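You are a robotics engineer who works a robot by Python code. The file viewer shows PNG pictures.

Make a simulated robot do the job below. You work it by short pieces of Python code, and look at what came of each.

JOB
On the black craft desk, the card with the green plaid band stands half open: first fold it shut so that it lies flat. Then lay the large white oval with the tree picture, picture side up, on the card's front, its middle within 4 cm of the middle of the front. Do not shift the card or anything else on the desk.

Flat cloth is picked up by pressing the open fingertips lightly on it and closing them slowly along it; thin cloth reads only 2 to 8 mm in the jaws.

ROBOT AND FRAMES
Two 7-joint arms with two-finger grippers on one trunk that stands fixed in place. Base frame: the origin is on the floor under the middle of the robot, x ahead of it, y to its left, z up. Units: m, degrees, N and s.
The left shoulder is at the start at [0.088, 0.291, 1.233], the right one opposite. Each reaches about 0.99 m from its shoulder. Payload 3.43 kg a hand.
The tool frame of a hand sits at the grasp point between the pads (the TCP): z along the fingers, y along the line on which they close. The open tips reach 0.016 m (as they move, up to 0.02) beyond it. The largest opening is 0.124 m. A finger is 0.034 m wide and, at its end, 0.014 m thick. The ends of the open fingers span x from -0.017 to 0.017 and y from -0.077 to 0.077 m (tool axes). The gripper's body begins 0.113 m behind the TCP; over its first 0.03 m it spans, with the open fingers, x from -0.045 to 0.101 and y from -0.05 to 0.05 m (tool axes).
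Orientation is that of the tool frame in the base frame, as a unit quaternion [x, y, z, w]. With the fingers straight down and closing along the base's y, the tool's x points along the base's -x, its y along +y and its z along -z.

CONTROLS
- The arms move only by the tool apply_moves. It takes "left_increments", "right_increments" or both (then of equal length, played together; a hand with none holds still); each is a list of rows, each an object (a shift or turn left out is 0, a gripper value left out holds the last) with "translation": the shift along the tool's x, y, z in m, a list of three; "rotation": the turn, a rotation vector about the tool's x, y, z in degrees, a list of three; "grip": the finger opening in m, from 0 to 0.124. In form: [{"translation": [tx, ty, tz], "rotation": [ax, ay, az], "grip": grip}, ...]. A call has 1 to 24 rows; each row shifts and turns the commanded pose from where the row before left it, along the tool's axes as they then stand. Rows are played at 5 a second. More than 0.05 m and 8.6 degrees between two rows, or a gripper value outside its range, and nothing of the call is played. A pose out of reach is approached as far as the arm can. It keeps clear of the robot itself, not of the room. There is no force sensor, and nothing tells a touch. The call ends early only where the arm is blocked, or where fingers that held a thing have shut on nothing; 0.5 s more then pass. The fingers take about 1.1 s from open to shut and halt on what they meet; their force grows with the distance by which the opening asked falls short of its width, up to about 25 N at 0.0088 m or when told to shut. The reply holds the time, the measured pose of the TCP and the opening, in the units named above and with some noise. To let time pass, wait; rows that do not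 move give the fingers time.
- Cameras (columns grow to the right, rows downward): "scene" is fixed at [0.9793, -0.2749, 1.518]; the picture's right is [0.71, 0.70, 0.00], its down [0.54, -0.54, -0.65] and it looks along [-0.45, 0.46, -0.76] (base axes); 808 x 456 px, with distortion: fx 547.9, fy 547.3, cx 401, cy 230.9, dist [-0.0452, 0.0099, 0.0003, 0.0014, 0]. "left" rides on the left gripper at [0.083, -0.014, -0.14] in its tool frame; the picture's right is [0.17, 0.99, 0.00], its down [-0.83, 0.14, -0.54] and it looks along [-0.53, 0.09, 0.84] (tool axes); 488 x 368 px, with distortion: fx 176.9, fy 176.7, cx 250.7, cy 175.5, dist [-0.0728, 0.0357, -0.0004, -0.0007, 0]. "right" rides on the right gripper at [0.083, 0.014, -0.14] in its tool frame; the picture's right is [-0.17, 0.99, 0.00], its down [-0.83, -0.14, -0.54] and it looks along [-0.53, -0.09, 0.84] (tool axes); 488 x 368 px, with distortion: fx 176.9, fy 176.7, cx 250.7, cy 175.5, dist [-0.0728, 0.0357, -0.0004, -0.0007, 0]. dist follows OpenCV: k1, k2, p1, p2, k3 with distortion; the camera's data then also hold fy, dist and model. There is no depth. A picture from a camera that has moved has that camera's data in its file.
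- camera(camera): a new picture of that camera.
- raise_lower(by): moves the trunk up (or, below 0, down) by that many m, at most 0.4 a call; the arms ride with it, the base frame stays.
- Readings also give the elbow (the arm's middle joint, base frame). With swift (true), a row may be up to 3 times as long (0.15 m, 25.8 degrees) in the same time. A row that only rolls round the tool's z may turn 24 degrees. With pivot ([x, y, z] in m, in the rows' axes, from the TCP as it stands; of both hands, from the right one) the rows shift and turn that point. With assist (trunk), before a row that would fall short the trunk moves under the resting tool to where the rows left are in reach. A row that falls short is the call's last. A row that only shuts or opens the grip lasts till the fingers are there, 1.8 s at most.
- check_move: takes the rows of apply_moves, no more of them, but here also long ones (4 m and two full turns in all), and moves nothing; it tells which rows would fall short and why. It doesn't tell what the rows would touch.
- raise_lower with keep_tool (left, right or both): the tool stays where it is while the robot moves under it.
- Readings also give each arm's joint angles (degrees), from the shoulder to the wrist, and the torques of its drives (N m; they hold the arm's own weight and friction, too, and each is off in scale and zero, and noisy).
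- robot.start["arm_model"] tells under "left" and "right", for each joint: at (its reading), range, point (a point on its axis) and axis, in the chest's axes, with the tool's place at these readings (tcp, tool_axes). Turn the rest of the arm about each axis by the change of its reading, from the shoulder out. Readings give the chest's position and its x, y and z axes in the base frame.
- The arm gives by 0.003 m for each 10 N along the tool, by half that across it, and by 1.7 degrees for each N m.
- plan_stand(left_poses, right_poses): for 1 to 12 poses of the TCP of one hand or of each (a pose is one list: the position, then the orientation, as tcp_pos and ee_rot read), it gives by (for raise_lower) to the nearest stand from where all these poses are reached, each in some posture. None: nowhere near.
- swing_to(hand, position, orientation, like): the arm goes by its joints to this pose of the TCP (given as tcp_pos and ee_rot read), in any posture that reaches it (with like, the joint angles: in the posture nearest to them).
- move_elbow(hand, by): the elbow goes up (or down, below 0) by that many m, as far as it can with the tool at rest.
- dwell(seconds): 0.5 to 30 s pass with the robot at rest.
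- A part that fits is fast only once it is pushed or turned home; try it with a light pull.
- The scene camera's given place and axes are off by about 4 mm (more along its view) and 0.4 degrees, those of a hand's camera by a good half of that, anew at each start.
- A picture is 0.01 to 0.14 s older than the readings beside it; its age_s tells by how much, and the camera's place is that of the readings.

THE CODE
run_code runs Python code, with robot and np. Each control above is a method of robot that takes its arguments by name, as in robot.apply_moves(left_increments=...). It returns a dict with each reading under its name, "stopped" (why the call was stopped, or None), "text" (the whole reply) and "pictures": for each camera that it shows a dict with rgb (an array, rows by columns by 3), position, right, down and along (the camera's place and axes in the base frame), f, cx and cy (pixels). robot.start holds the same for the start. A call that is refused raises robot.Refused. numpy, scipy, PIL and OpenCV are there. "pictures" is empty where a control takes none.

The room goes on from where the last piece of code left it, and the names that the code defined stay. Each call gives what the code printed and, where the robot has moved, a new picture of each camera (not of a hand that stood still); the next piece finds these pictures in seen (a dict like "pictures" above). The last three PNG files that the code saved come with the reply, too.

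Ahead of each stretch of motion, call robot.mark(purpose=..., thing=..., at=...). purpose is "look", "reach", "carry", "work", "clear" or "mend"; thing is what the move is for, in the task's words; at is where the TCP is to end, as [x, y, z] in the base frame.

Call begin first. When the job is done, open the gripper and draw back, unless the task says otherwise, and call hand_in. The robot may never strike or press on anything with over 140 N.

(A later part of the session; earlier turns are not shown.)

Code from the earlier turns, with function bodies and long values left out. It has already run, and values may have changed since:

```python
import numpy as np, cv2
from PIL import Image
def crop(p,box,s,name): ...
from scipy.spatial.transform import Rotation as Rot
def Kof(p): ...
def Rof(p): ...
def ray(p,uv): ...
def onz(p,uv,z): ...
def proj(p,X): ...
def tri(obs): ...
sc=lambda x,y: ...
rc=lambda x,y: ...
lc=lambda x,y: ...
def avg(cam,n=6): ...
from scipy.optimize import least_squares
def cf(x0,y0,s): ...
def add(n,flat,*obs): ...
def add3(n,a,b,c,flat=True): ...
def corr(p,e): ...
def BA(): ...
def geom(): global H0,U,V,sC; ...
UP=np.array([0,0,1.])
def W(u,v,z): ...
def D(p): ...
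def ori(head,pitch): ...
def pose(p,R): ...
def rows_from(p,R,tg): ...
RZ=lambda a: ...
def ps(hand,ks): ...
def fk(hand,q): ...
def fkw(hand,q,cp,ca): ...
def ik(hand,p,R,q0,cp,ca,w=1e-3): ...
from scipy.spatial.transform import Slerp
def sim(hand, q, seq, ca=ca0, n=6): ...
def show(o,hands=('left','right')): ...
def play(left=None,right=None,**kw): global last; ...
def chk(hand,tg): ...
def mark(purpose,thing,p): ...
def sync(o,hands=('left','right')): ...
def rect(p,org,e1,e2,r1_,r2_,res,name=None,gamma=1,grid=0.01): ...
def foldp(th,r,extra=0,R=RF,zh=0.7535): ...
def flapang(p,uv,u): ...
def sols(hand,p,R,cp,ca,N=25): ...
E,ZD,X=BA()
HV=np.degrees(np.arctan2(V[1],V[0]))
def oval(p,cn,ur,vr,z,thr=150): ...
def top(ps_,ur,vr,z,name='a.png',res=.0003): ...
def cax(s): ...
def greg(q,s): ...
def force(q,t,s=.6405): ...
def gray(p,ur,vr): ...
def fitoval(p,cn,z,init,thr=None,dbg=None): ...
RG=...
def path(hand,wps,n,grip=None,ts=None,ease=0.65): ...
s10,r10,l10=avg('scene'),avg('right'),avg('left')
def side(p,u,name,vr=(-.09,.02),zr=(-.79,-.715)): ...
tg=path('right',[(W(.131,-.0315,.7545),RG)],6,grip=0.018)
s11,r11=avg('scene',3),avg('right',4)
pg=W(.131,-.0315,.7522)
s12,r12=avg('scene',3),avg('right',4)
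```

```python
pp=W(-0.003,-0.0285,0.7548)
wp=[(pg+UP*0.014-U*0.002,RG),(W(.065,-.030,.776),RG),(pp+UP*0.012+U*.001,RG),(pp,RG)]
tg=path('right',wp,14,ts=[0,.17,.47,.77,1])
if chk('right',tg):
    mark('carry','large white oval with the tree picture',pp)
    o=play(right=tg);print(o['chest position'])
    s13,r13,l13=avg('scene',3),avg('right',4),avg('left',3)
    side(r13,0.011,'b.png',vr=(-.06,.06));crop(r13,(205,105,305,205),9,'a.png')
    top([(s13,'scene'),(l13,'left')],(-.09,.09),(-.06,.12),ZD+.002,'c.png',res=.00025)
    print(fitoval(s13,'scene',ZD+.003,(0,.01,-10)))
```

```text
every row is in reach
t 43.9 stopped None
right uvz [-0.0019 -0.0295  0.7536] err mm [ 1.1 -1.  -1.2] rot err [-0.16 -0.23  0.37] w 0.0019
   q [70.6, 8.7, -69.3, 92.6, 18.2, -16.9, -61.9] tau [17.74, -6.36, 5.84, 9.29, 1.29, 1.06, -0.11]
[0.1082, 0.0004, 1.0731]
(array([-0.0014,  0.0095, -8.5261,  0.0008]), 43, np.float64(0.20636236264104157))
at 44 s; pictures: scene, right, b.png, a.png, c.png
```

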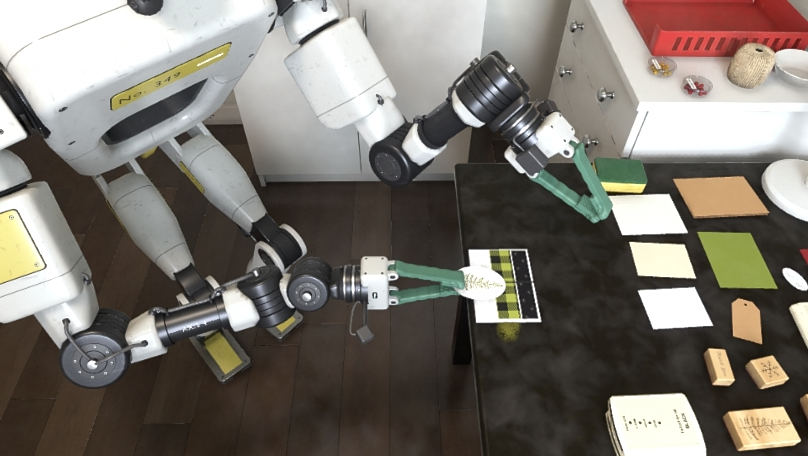

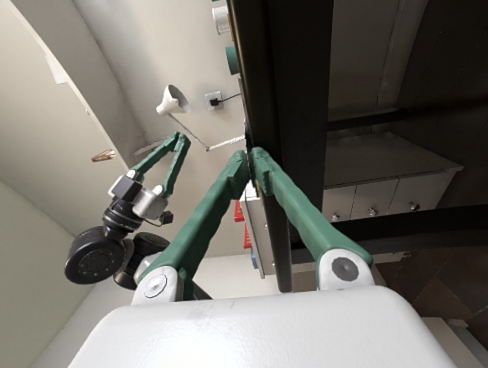

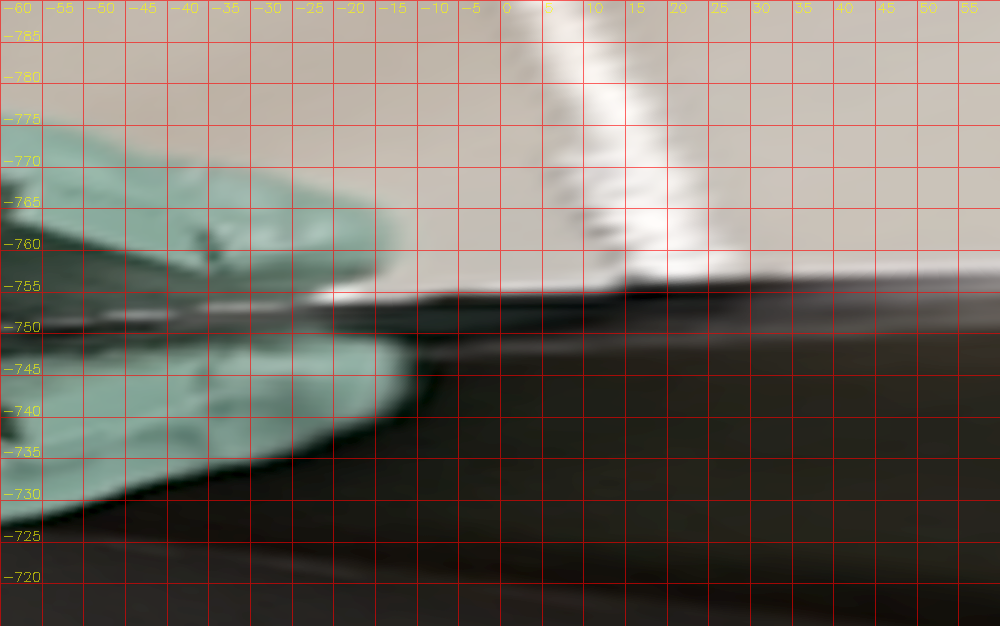

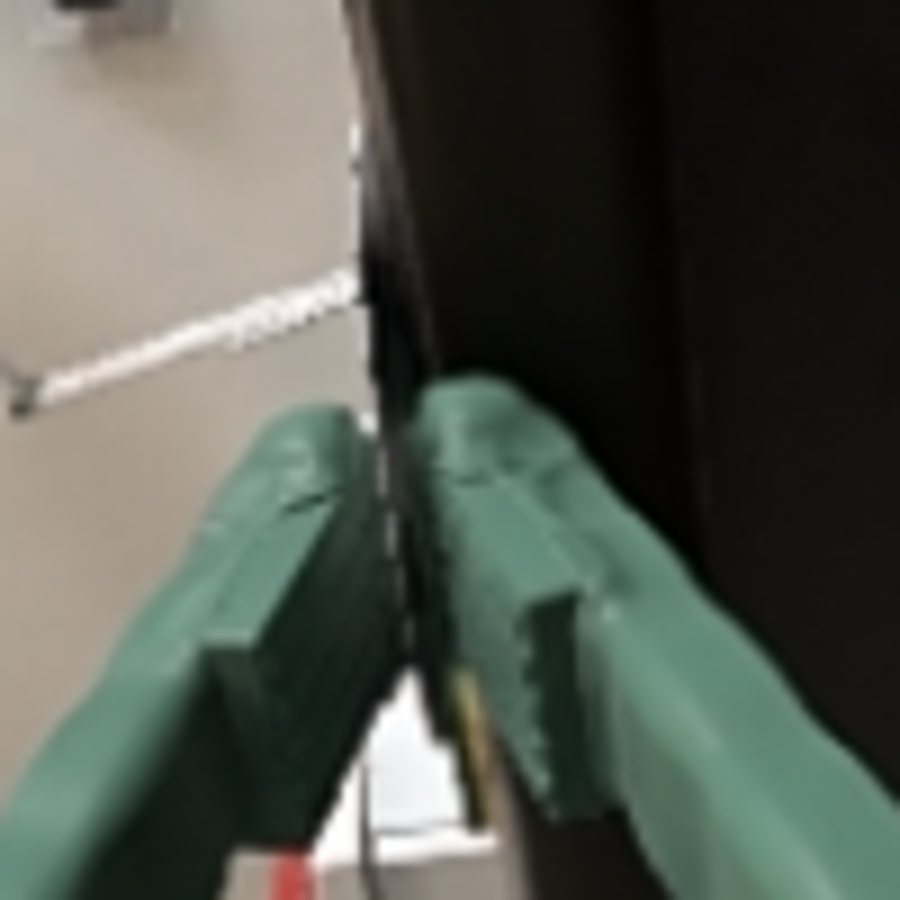

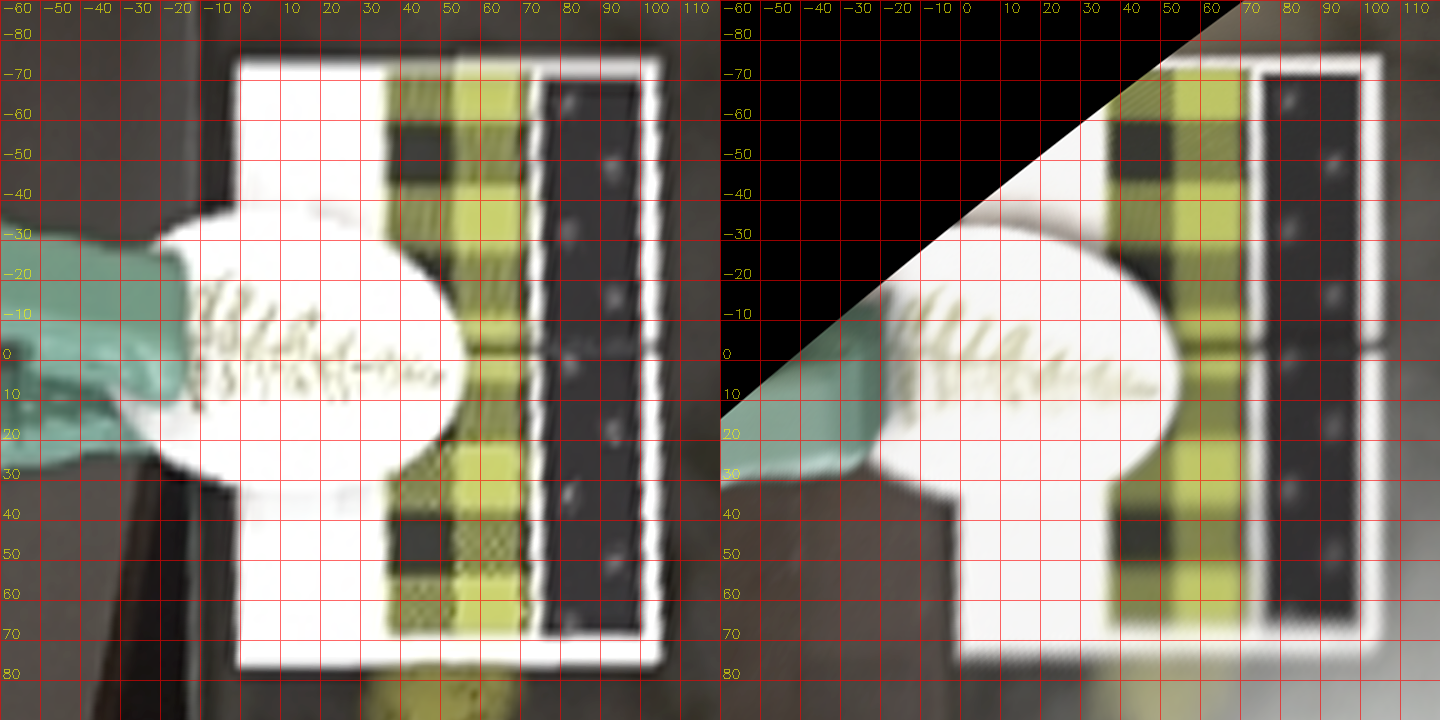

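```python
pr=W(-0.003,-0.0285,0.7532)
o=play(right=[(pr,RG,None),(pr,RG,0.016)])
s14,r14,l14=avg('scene',3),avg('right',4),avg('left',3)
side(r14,0.011,'b.png',vr=(-.06,.06));crop(r14,(205,105,305,205),9,'a.png')
top([(s14,'scene'),(l14,'left')],(-.09,.09),(-.06,.12),ZD+.001,'c.png',res=.00025)
print(fitoval(s14,'scene',ZD+.001,(0,.01,-10)))
```

```text
t 44.9 stopped None
right uvz [-0.0019 -0.0307  0.7517] err mm [ 1.1 -2.2 -1.5] rot err [-0.16 -0.23  0.37] w 0.0159
   q [70.5, 8.7, -69.3, 92.5, 18.3, -16.7, -62.0] tau [19.12, -5.82, 6.11, 9.73, 1.15, 1.05, -0.05]
(array([-0.002 ,  0.0099, -5.2958,  0.0008]), 37, np.float64(0.26642171405398596))
at 45 s; pictures: scene, right, b.png, a.png, c.png
```

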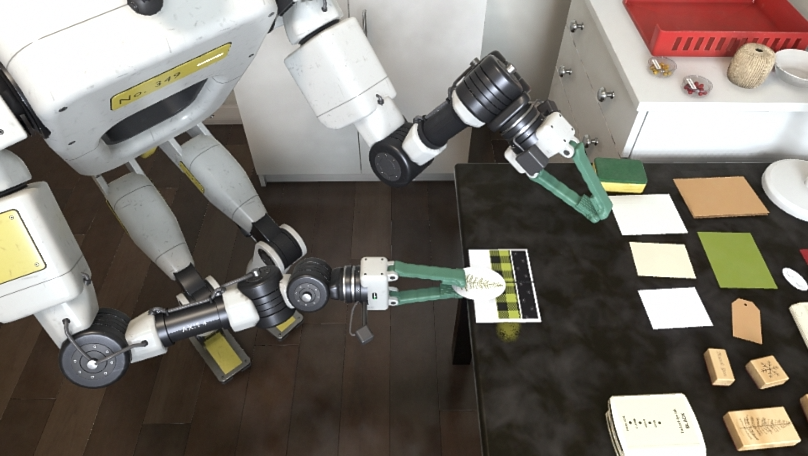

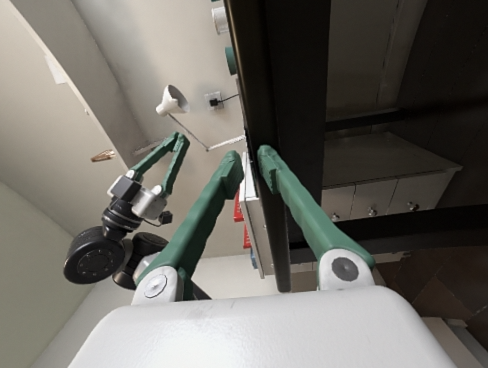

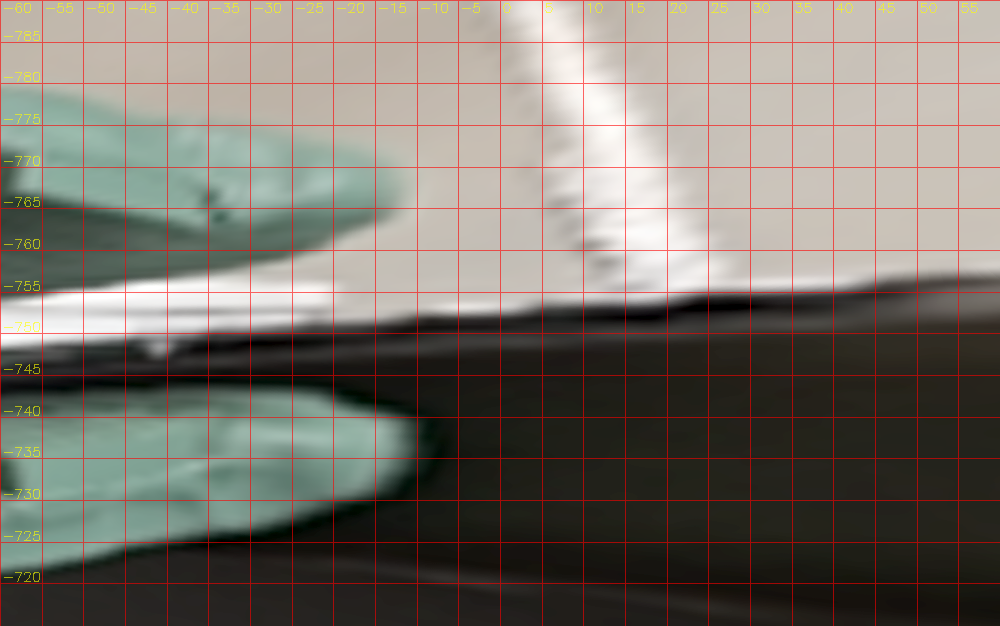

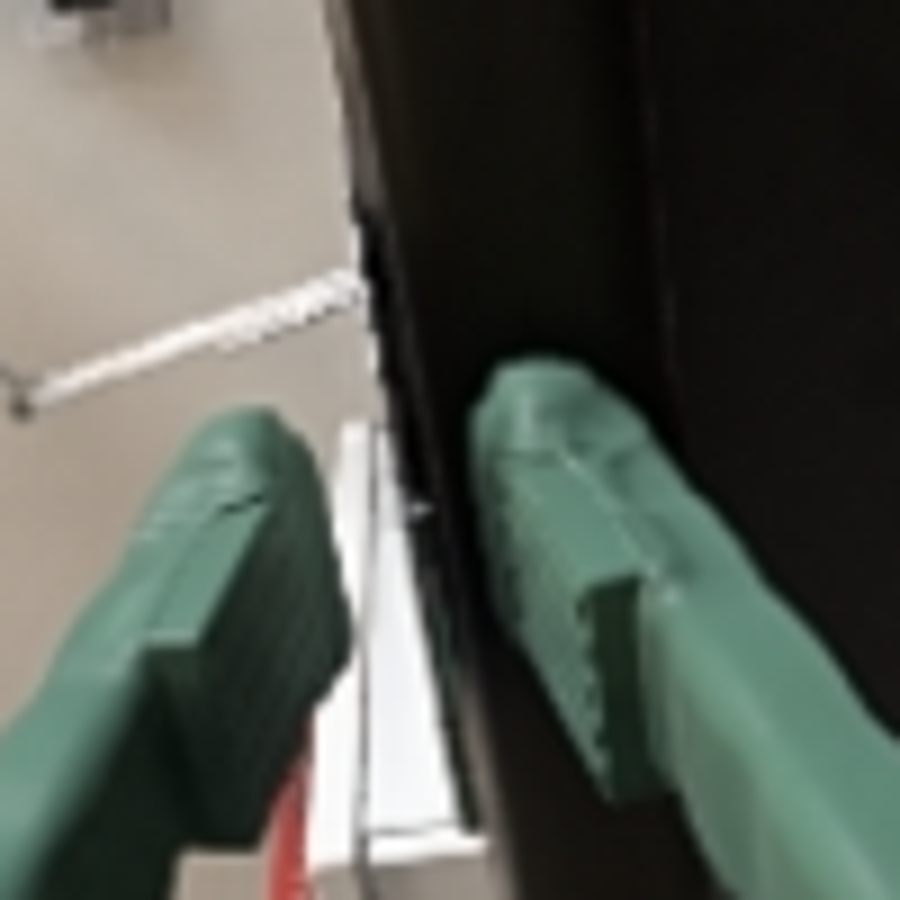

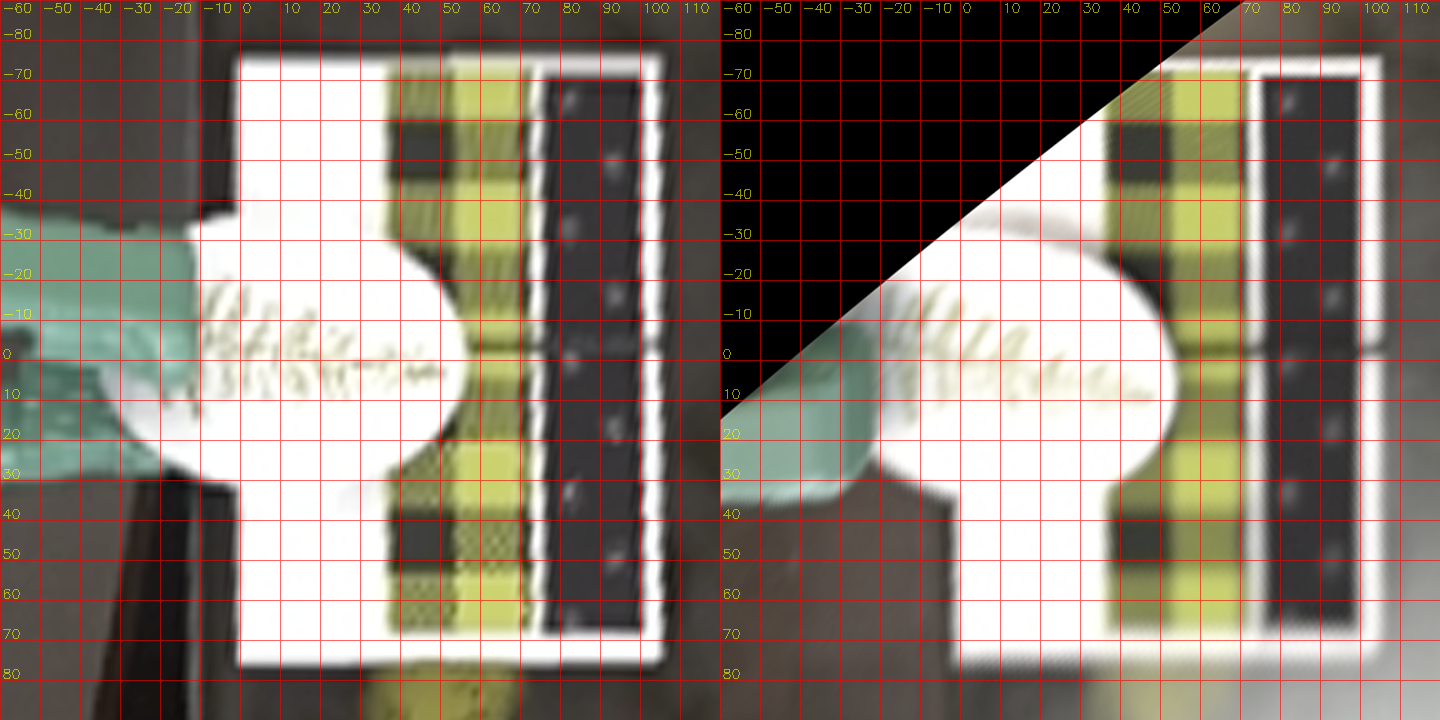

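```python
RN=ori(HV,15)*RZ(180);NO=np.array([0,-0.0325,0.015])
def nose(u,v,z): return W(u,v,z)-RN.apply(NO)
pn=nose(-0.004,-0.048,0.7545);print(D(pn))
t1=[(W(-.003,-.036,.7532),RG,None),(W(-.003,-.048,.752),RG,0.05)]
sl=Slerp([0,1],Rot.concatenate([RG,RN]));pa=t1[-1][0]
for fv,fz in ((.45,.08),(.8,.28),(.97,.58),(1,.86),(1,1)):
    d=D(pn)-D(pa);t1.append((pa+U*d[0]*fz+V*d[1]*fv+UP*d[2]*fz,sl(fz),0.05))
for x in t1:print(D(x[0]+x[1].apply(NO)))
if chk('right',t1+[(nose(0,-.003,.7555),RN)]):
    mark('reach','rim of the large white oval',pn)
    o=play(right=t1);print(o['chest position'])
    s15,r15,l15=avg('scene',3),avg('right',4),avg('left',3)
    side(r15,0.011,'b.png',vr=(-.08,.04));crop(r15,(185,105,285,205),9,'a.png')
    top([(s15,'scene'),(l15,'left')],(-.09,.09),(-.06,.12),ZD+.001,'c.png',res=.00025)
    print(fitoval(s15,'scene',ZD+.001,(0,.01,-10)))
```

```text
[-0.004  -0.0709  0.727 ]
[-0.003  -0.021   0.7857]
[-0.003  -0.033   0.7845]
[-0.0031 -0.0426  0.7822]
[-0.0033 -0.049   0.7763]
[-0.0036 -0.0505  0.7674]
[-0.0039 -0.049   0.7588]
[-0.004  -0.048   0.7545]
every row is in reach
t 46.7 stopped None
right uvz [-0.0043 -0.0709  0.7235] err mm [-0.3  0.  -3.5] rot err [-0.07  0.09  0.1 ] w 0.0499
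   q [70.6, 13.6, -68.1, 103.5, 9.0, -36.6, -57.9] tau [17.64, -3.19, 6.82, 8.88, 1.09, 1.06, 0.01]
[0.1082, 0.0004, 1.0731]
(array([-0.0018,  0.01  , -4.5303,  0.0008]), 61, np.float64(0.2556635499374771))
at 47 s; pictures: scene, right, b.png, a.png, c.png
```

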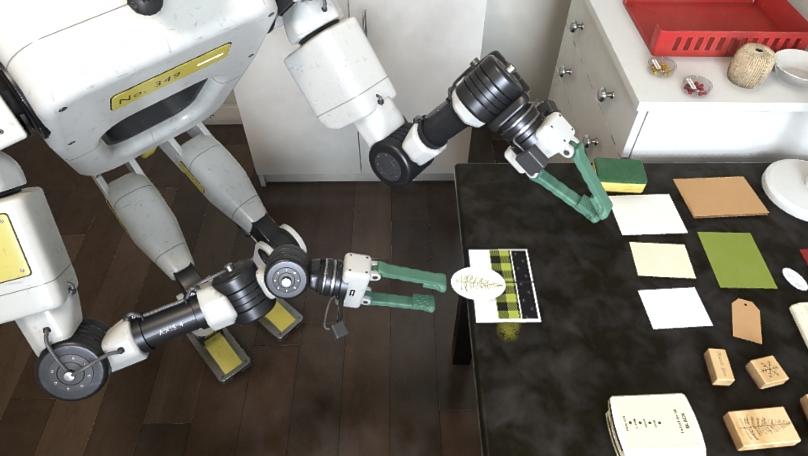

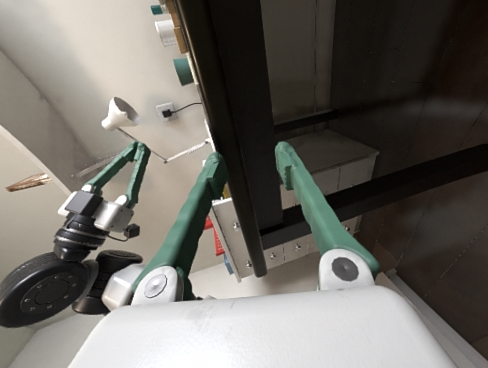

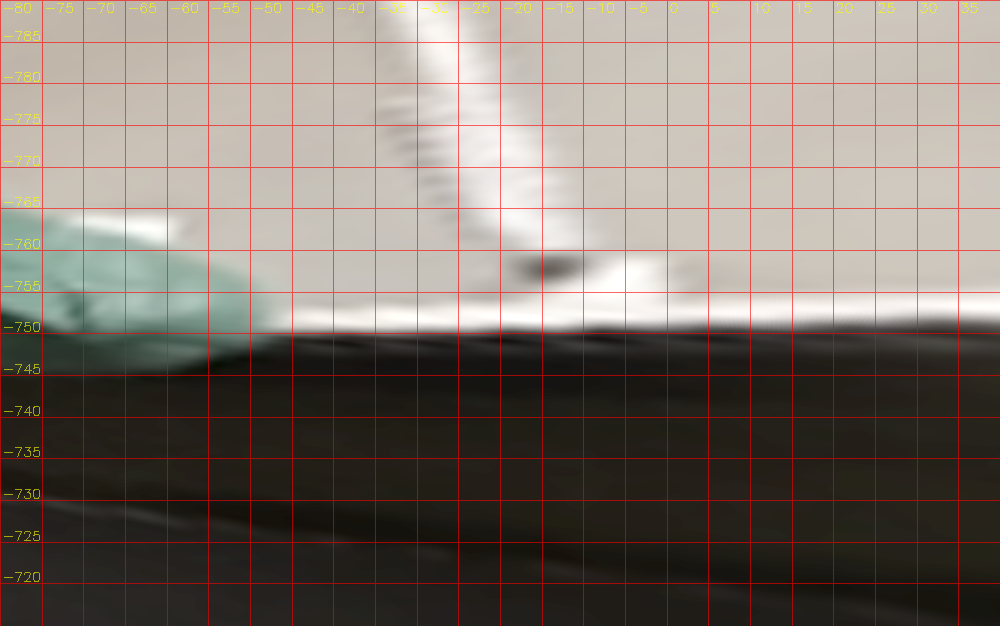

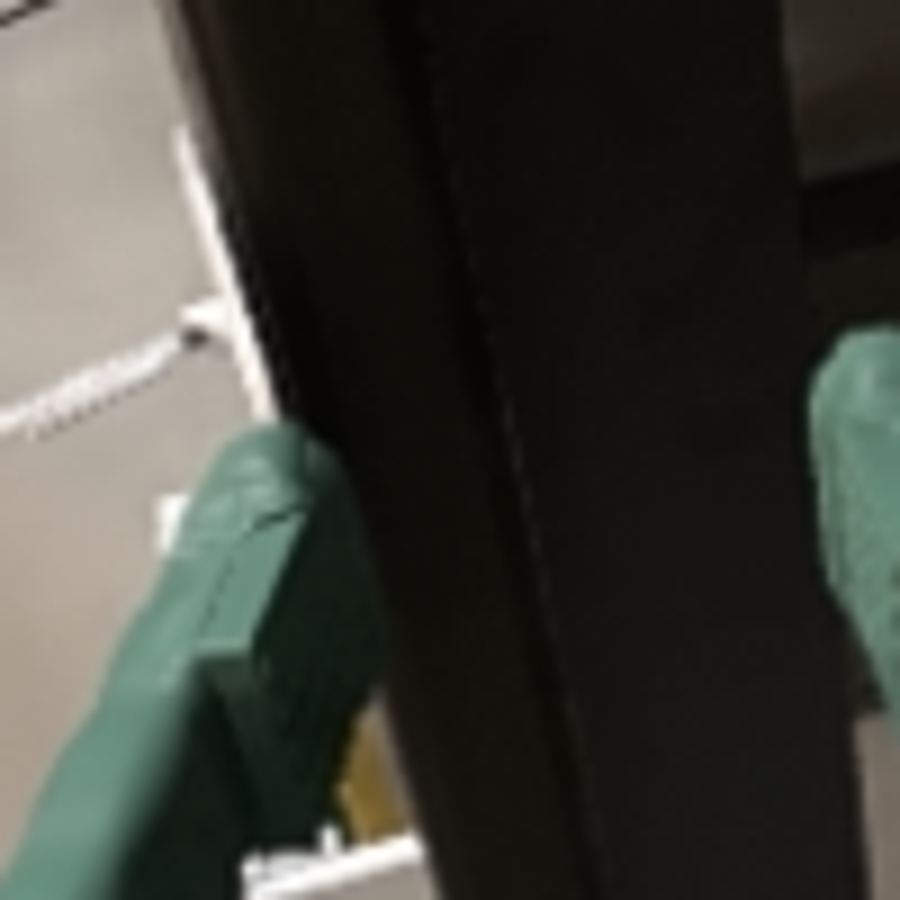

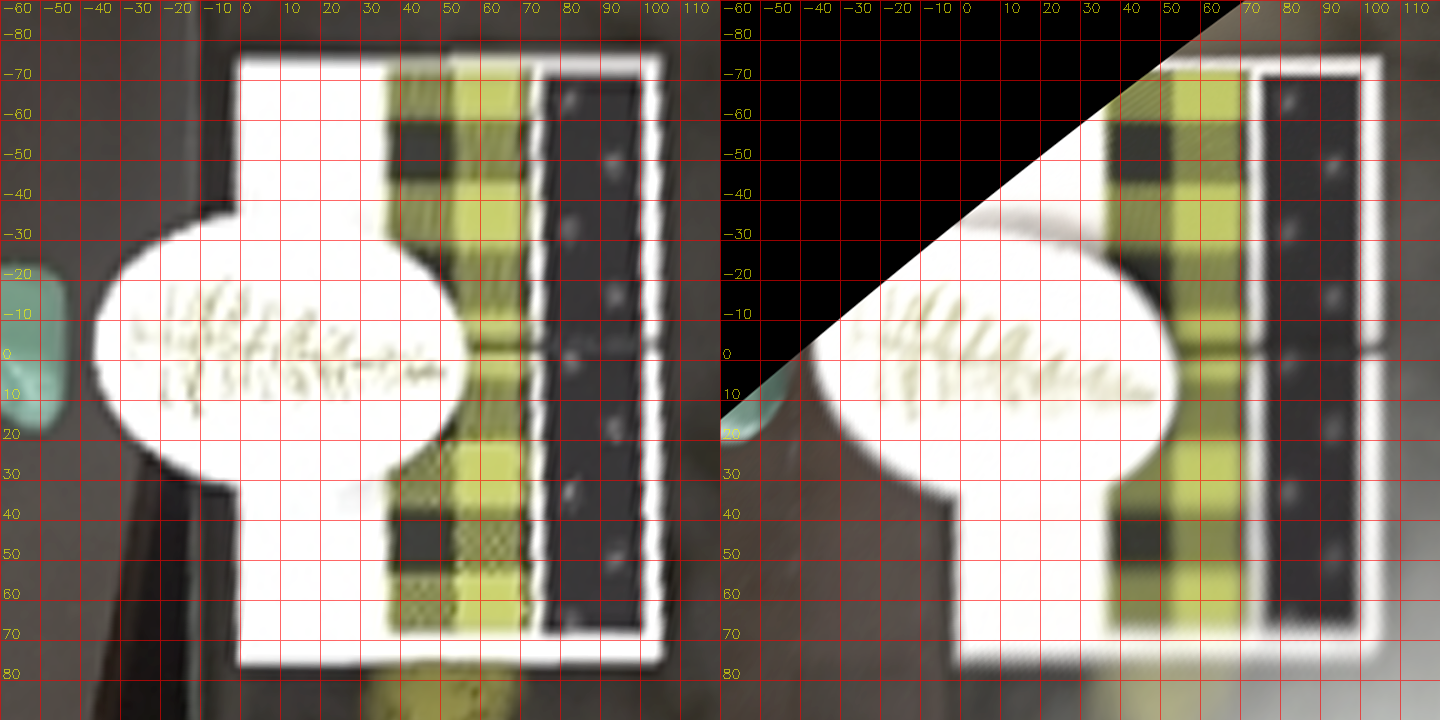

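```python
tg=path('right',[(nose(-0.004,-0.041,0.7528),RN),(nose(0.0,-0.021,0.753),RN)],7)
mark('work','push the large white oval to the middle of the card front',nose(0.002,-0.005,0.755))
o=play(right=tg)
s16,r16,l16=avg('scene',3),avg('right',4),avg('left',3)
side(r16,0.013,'b.png',vr=(-.08,.04))
top([(s16,'scene'),(l16,'left')],(-.09,.09),(-.06,.12),ZD+.001,'c.png',res=.00025)
```

```text
t 48.5 stopped None
right uvz [ 0.0022 -0.0432  0.7246] err mm [ 2.2  0.7 -0.9] rot err [-0.07  0.09  0.1 ] w 0.0499
   q [72.7, 10.6, -67.0, 98.2, 6.8, -35.0, -56.4] tau [19.17, -4.76, 6.67, 9.5, 1.43, 0.96, -0.05]
at 49 s; pictures: scene, right, b.png, c.png
```

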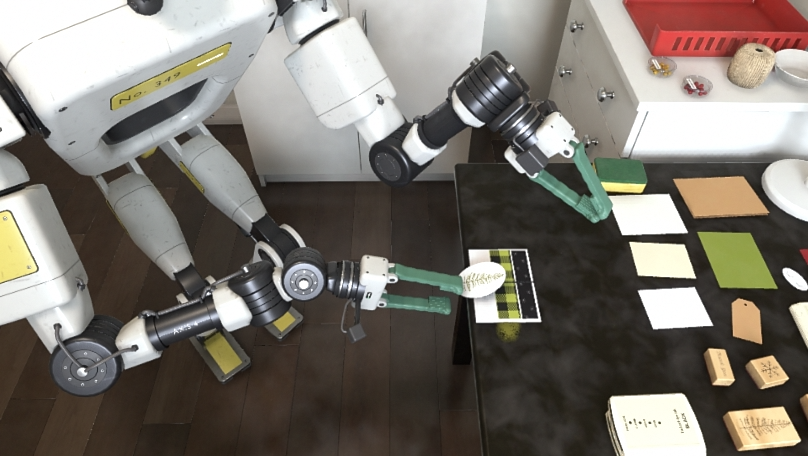

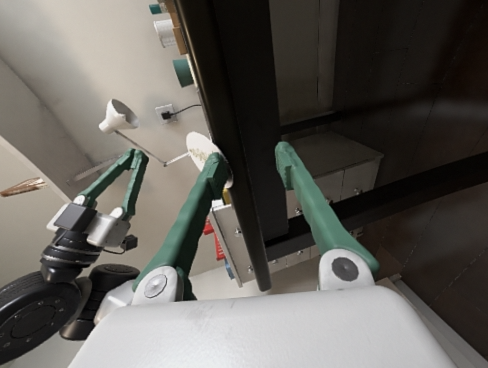

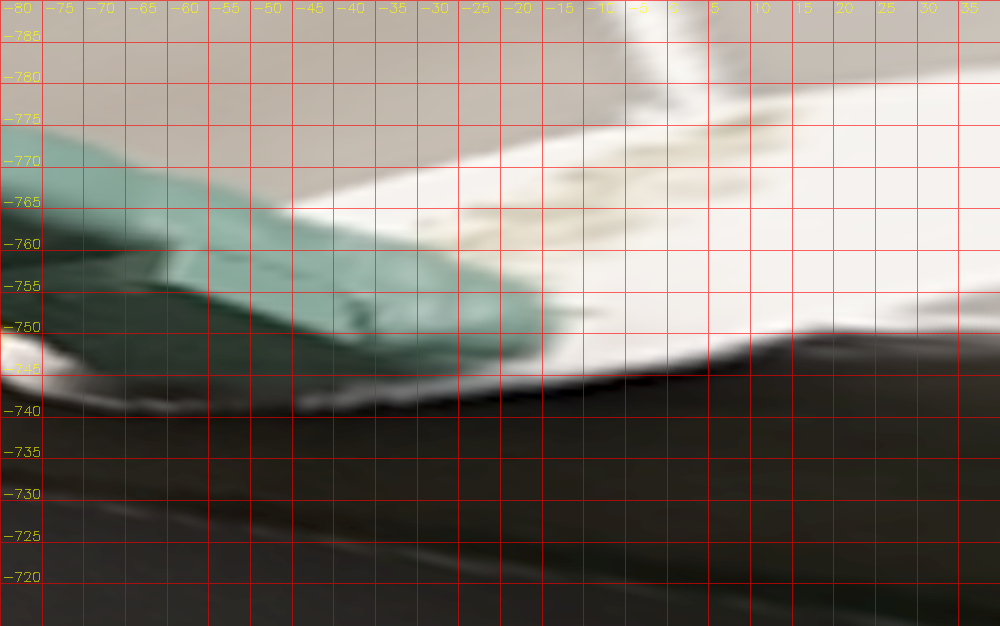

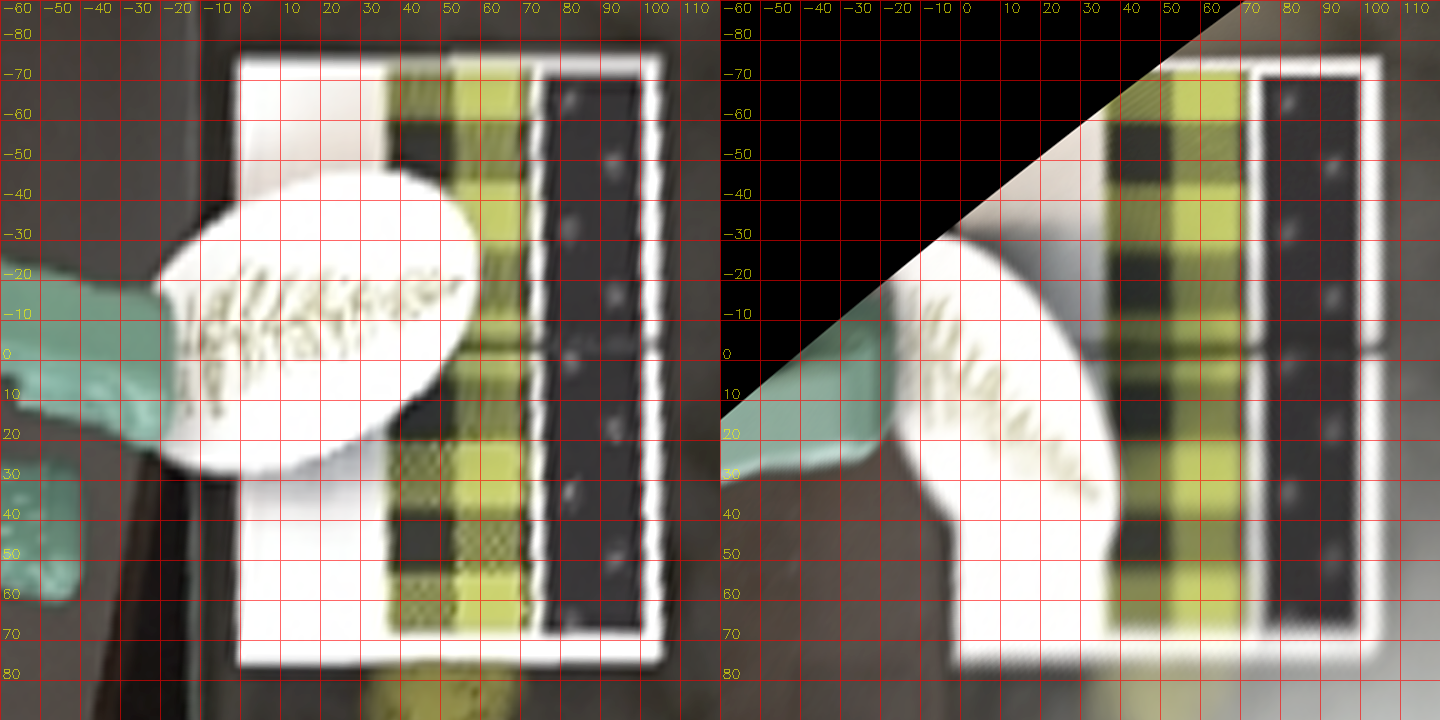

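```python
def ovalpts(x,t):
    R=Rot.from_rotvec(U*x[3])*Rot.from_rotvec(V*x[4])*Rot.from_rotvec(UP*x[5])
    return W(*x[:3]),R.apply(np.outer(0.046*np.cos(t),V)+np.outer(0.034*np.sin(t),U))
def fit3d(views,x0,name='a.png'):
    x=np.array(x0,float);T=np.radians(np.arange(0,360,4))
    for span in (.3,.2,.12):
        obs=[]
        for p,cn in views:
            q=corr(p,E[cn]);img=p['rgb'].astype(np.float32);c0,ds=ovalpts(x,T);o_=[]
            for d in ds:
                ks=np.linspace(1-span,1+span,61);uv=proj(q,c0+ks[:,None]*d).astype(np.float32)
                if uv.min()<1: continue
                pr=cv2.remap(img,uv[None,:,0],uv[None,:,1],cv2.INTER_LINEAR)[0]
                if (pr[:,1]-pr[:,0]).max()>12: continue
                g=pr[:,2];gr=np.convolve(np.diff(g),np.ones(7)/7,'same');i=np.argmin(gr)
                if g[:8].mean()-g[-8:].mean()<45 or i<5 or i>54: continue
                o_.append((uv[i]+uv[i+1])/2)
            if o_:obs.append((q,np.array(o_)))
        TT=np.radians(np.arange(0,360,1.))
        def res(x):
            c0,ds=ovalpts(x,TT);out=[]
            for q,o_ in obs:
                cu=proj(q,c0+ds);j=np.argmin(((o_[:,None]-cu[None])**2).sum(2),1)
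                tn=cu[(j+1)%360]-cu[j-1];tn/=np.linalg.norm(tn,axis=1)[:,None];dd=o_-cu[j]
                out.append(dd[:,0]*tn[:,1]-dd[:,1]*tn[:,0])
            return np.concatenate(out)
        r_=least_squares(res,x,loss='cauchy',f_scale=.5,x_scale=[.001]*3+[.02]*3);x=r_.x
    ims=[]
    for p,cn in views:
        q=corr(p,E[cn]);c0,ds=ovalpts(x,T);cu=proj(q,c0+ds);m=np.round(proj(q,c0)[0]).astype(int)-45
        im=np.array(Image.fromarray(p['rgb']).crop((m[0],m[1],m[0]+90,m[1]+90)).resize((540,540),Image.BICUBIC))
        for a_ in cu: cv2.circle(im,tuple(int(k) for k in (a_-m+.5)*6),1,(255,0,0),-1)
        ims.append(im)
    Image.fromarray(np.hstack(ims)).save(name)
    print('centre',x[:3],'tilt,roll,yaw',np.degrees(x[3:]),'n',len(r_.fun),'med',np.median(abs(r_.fun)));return x
fit3d([(s15,'scene'),(l15,'left')],[-.001,.009,.753,0,0,-.15],'b.png')
x16=fit3d([(s16,'scene'),(l16,'left'),(r16,'right')],[0,.01,.76,.45,0,-.12])
```

```text
centre [-0.0001  0.0096  0.7552] tilt,roll,yaw [ 2.3817  1.1343 -7.8206] n 125 med 0.21533898697814274
centre [-0.0005  0.0115  0.765 ] tilt,roll,yaw [28.8728  0.0391 -7.3018] n 135 med 0.2735994790604763
at 49 s; pictures: b.png, a.png
```

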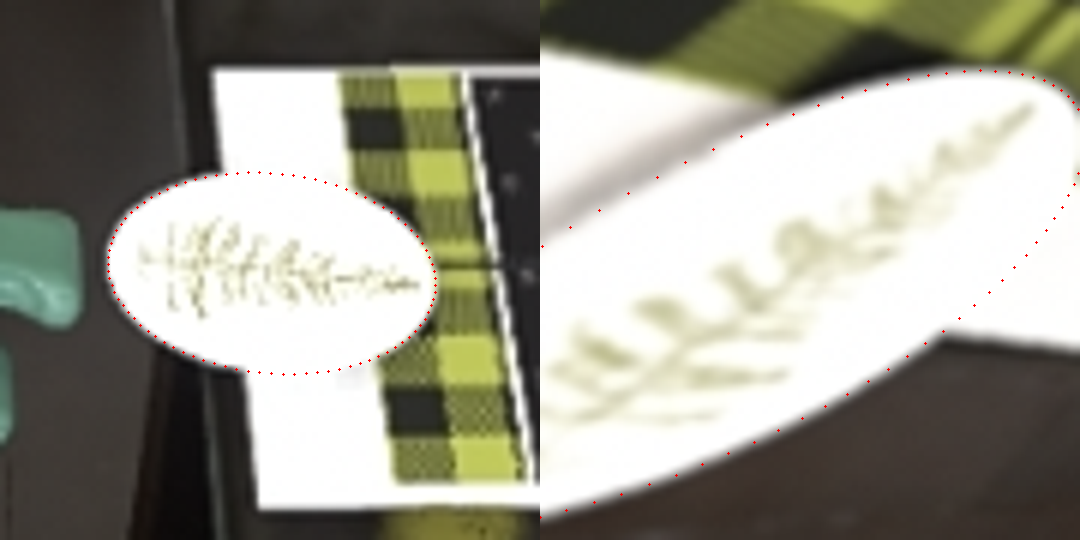

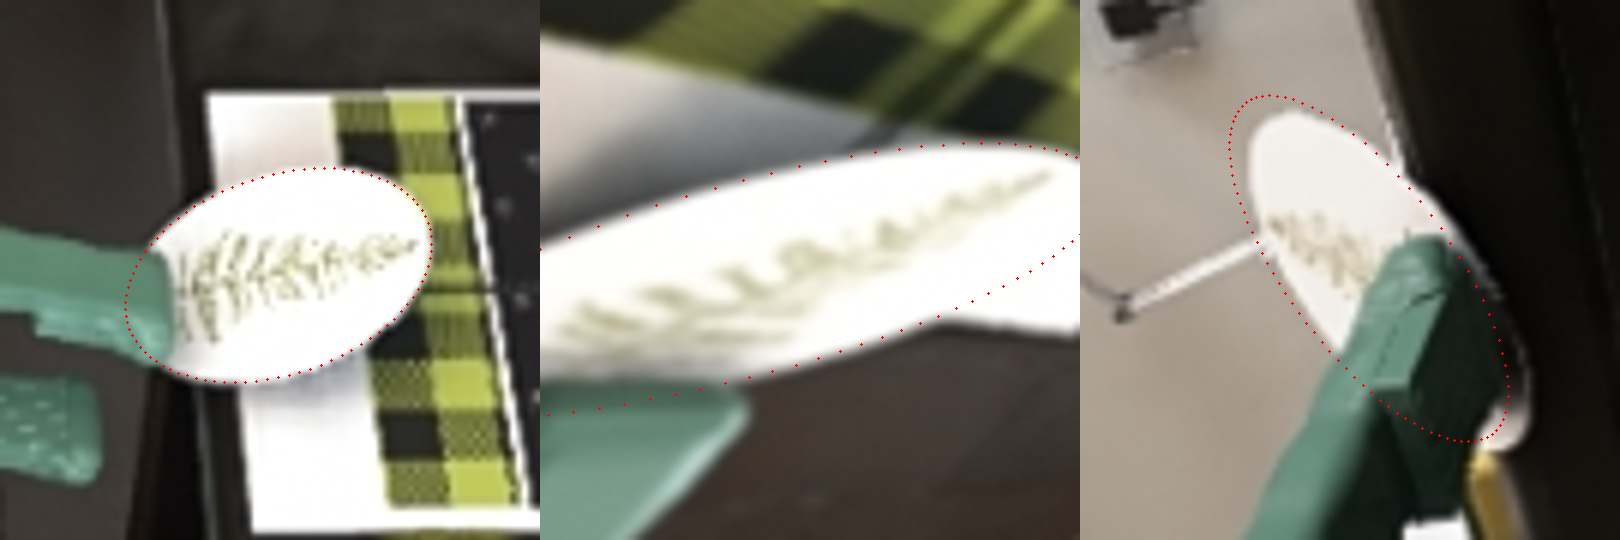

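```python
tg=path('right',[(nose(0.0,-0.0205,0.766),RN)],7)
mark('mend','large white oval with the tree picture',tg[-1][0])
o=play(right=tg)
s17,r17,l17=avg('scene',3),avg('right',4),avg('left',3)
side(r17,0.013,'b.png',vr=(-.08,.04))
top([(s17,'scene'),(l17,'left')],(-.09,.09),(-.06,.12),ZD+.001,'c.png',res=.00025)
x17=fit3d([(s17,'scene'),(l17,'left')],[-.001,.014,.755,0,0,-.13])
crop(r17,(175,95,285,205),9,'a.png')
```

```text
t 50.3 stopped None
right uvz [ 0.0001 -0.043   0.7375] err mm [ 0.1  0.4 -1. ] rot err [-0.07  0.09  0.1 ] w 0.0499
   q [73.8, 10.9, -67.4, 99.7, 6.4, -36.8, -55.3] tau [19.42, -4.98, 7.09, 9.51, 1.26, 0.93, -0.03]
centre [-0.0002  0.0154  0.7554] tilt,roll,yaw [ 2.1475  0.6535 -6.6642] n 97 med 0.16320776754264066
at 50 s; pictures: scene, right, b.png, c.png, a.png
```

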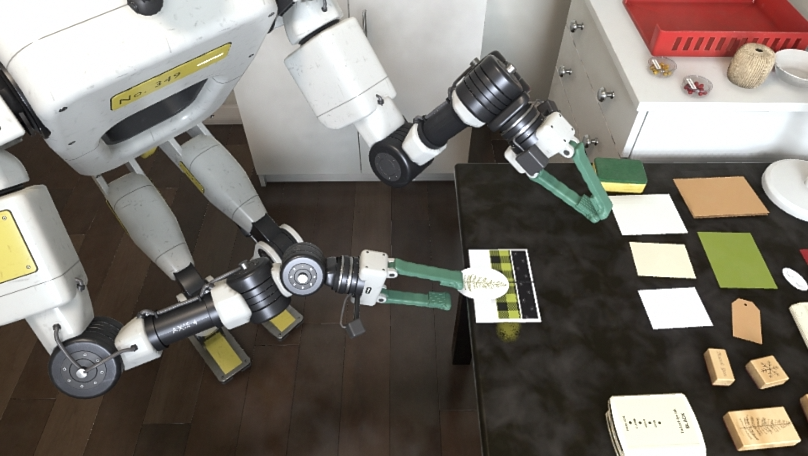

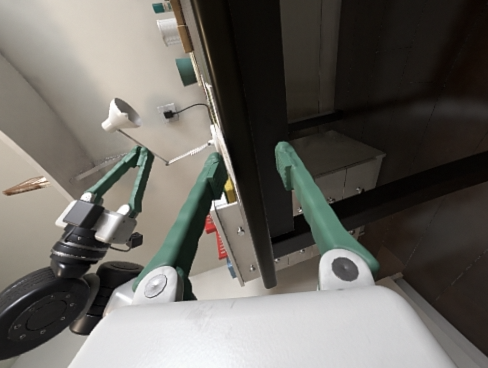

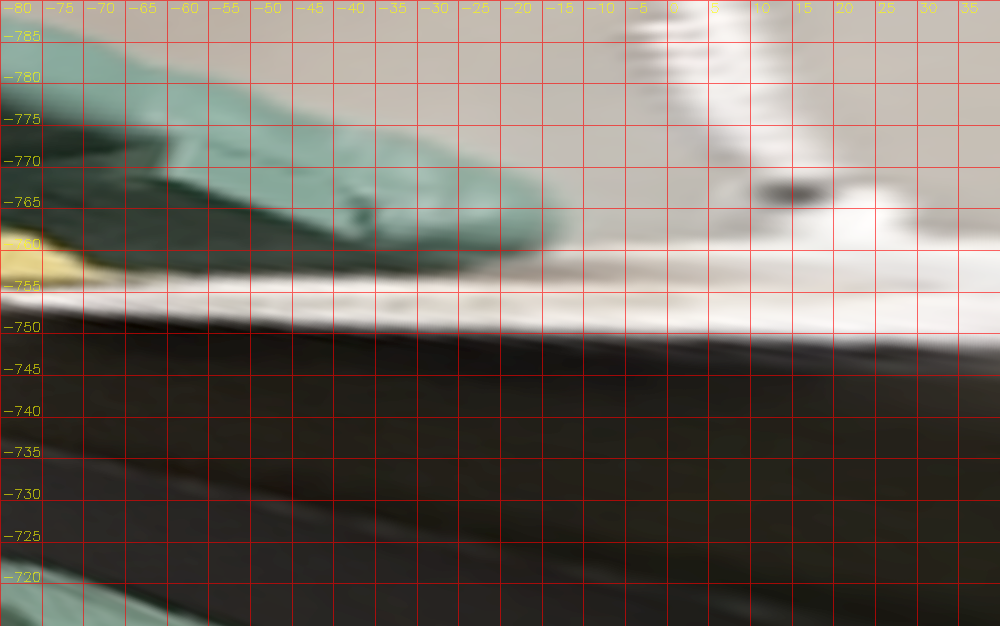

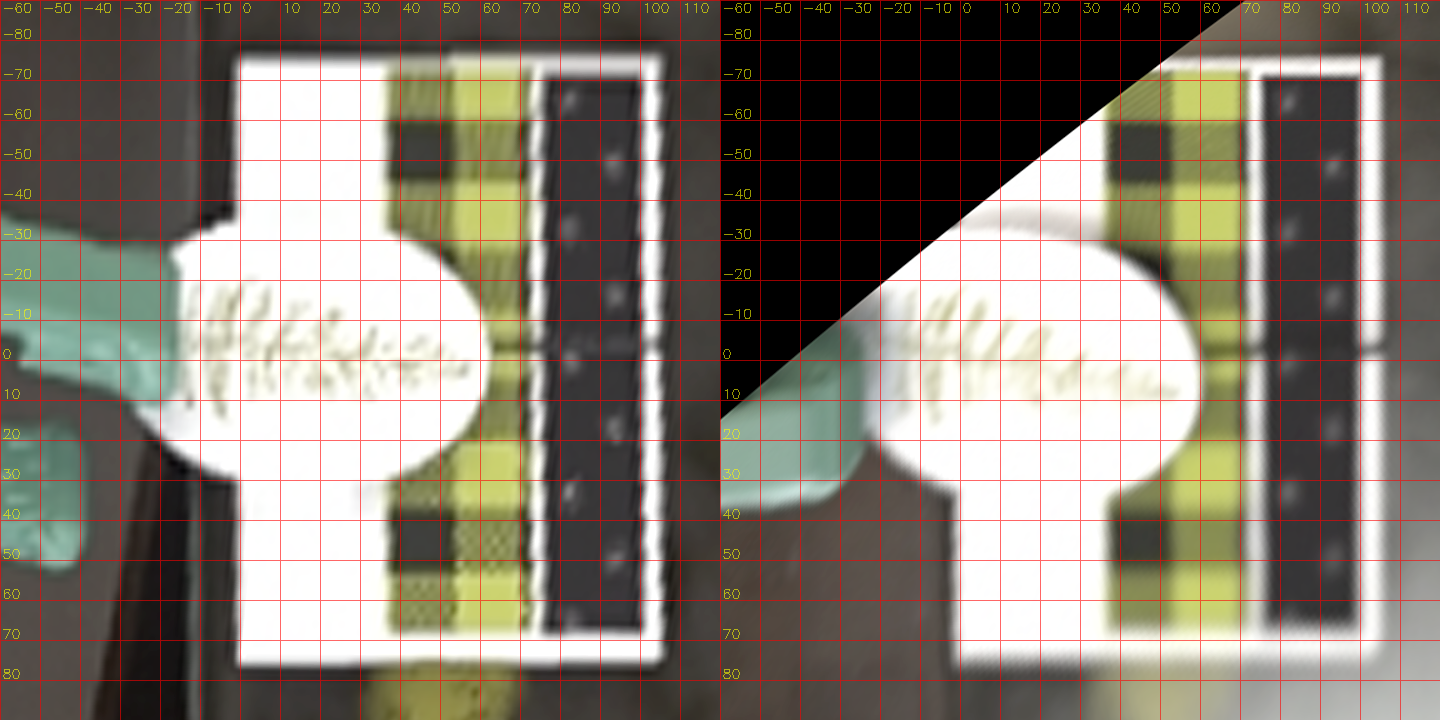

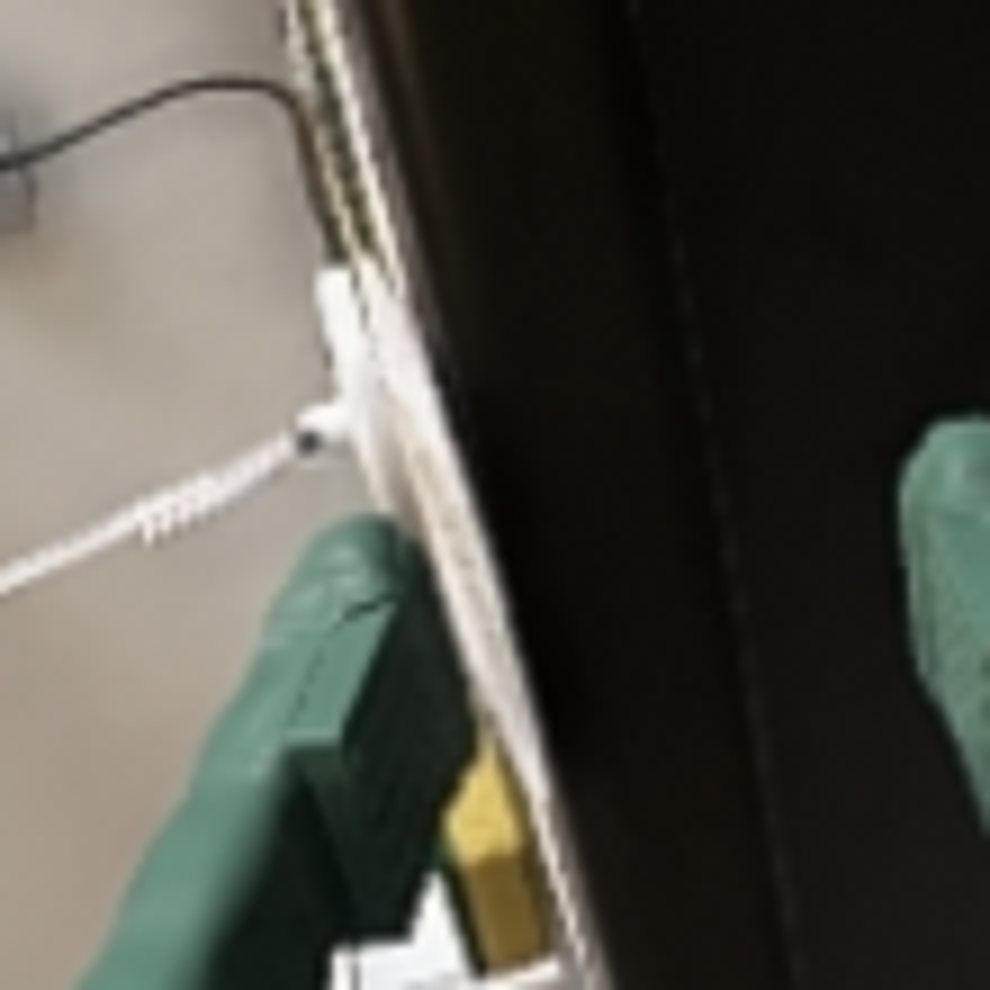

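```python
pv=W(-0.003,-0.053,0.7535)
t1=[(W(-.001,-.047,.743),RN,None),(W(-.002,-.052,.750),RN,0.0),(pv,RN,0.0),(pv,RN,0.0)]
mark('mend','rim of the large white oval',pv)
o=play(right=t1)
r18=avg('right',4);side(r18,0.011,'b.png',vr=(-.08,.04))
if o['right_width']<0.001 and abs(o['right_tcp_pos'][2]-0.7535)<0.003:
    tg=path('right',[(W(-0.002,-0.0255,0.7535),RN)],7)
    mark('work','push the large white oval to the middle of the card front',tg[-1][0])
    o=play(right=tg)
s19,r19,l19=avg('scene',3),avg('right',4),avg('left',3)
x19=fit3d([(s19,'scene'),(l19,'left')],[-.001,.026,.755,0,0,-.13])
side(r19,0.011,'a.png',vr=(-.08,.04))
top([(s19,'scene'),(l19,'left')],(-.09,.09),(-.06,.12),ZD+.002,'c.png',res=.00025)
```

```text
t 51.3 stopped None
right uvz [-0.0019 -0.0526  0.7535] err mm [1.1 0.4 0. ] rot err [-0.07  0.09  0.1 ] w 0.0001
   q [73.9, 11.5, -66.8, 103.2, 5.8, -39.8, -55.1] tau [18.64, -4.19, 7.34, 9.3, 1.19, 0.94, -0.01]
t 53.0 stopped None
right uvz [-0.0012 -0.0246  0.7531] err mm [ 0.8  0.9 -0.4] rot err [-0.07  0.09  0.1 ] w 0.0001
   q [75.7, 8.5, -66.2, 97.7, 4.4, -37.9, -54.2] tau [20.19, -5.45, 7.26, 9.26, 1.31, 0.9, -0.01]
centre [-0.0005  0.0285  0.7593] tilt,roll,yaw [10.7751 -0.4928 -7.3822] n 116 med 0.2803620835049463
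at 53 s; pictures: scene, right, b.png, a.png, c.png
```

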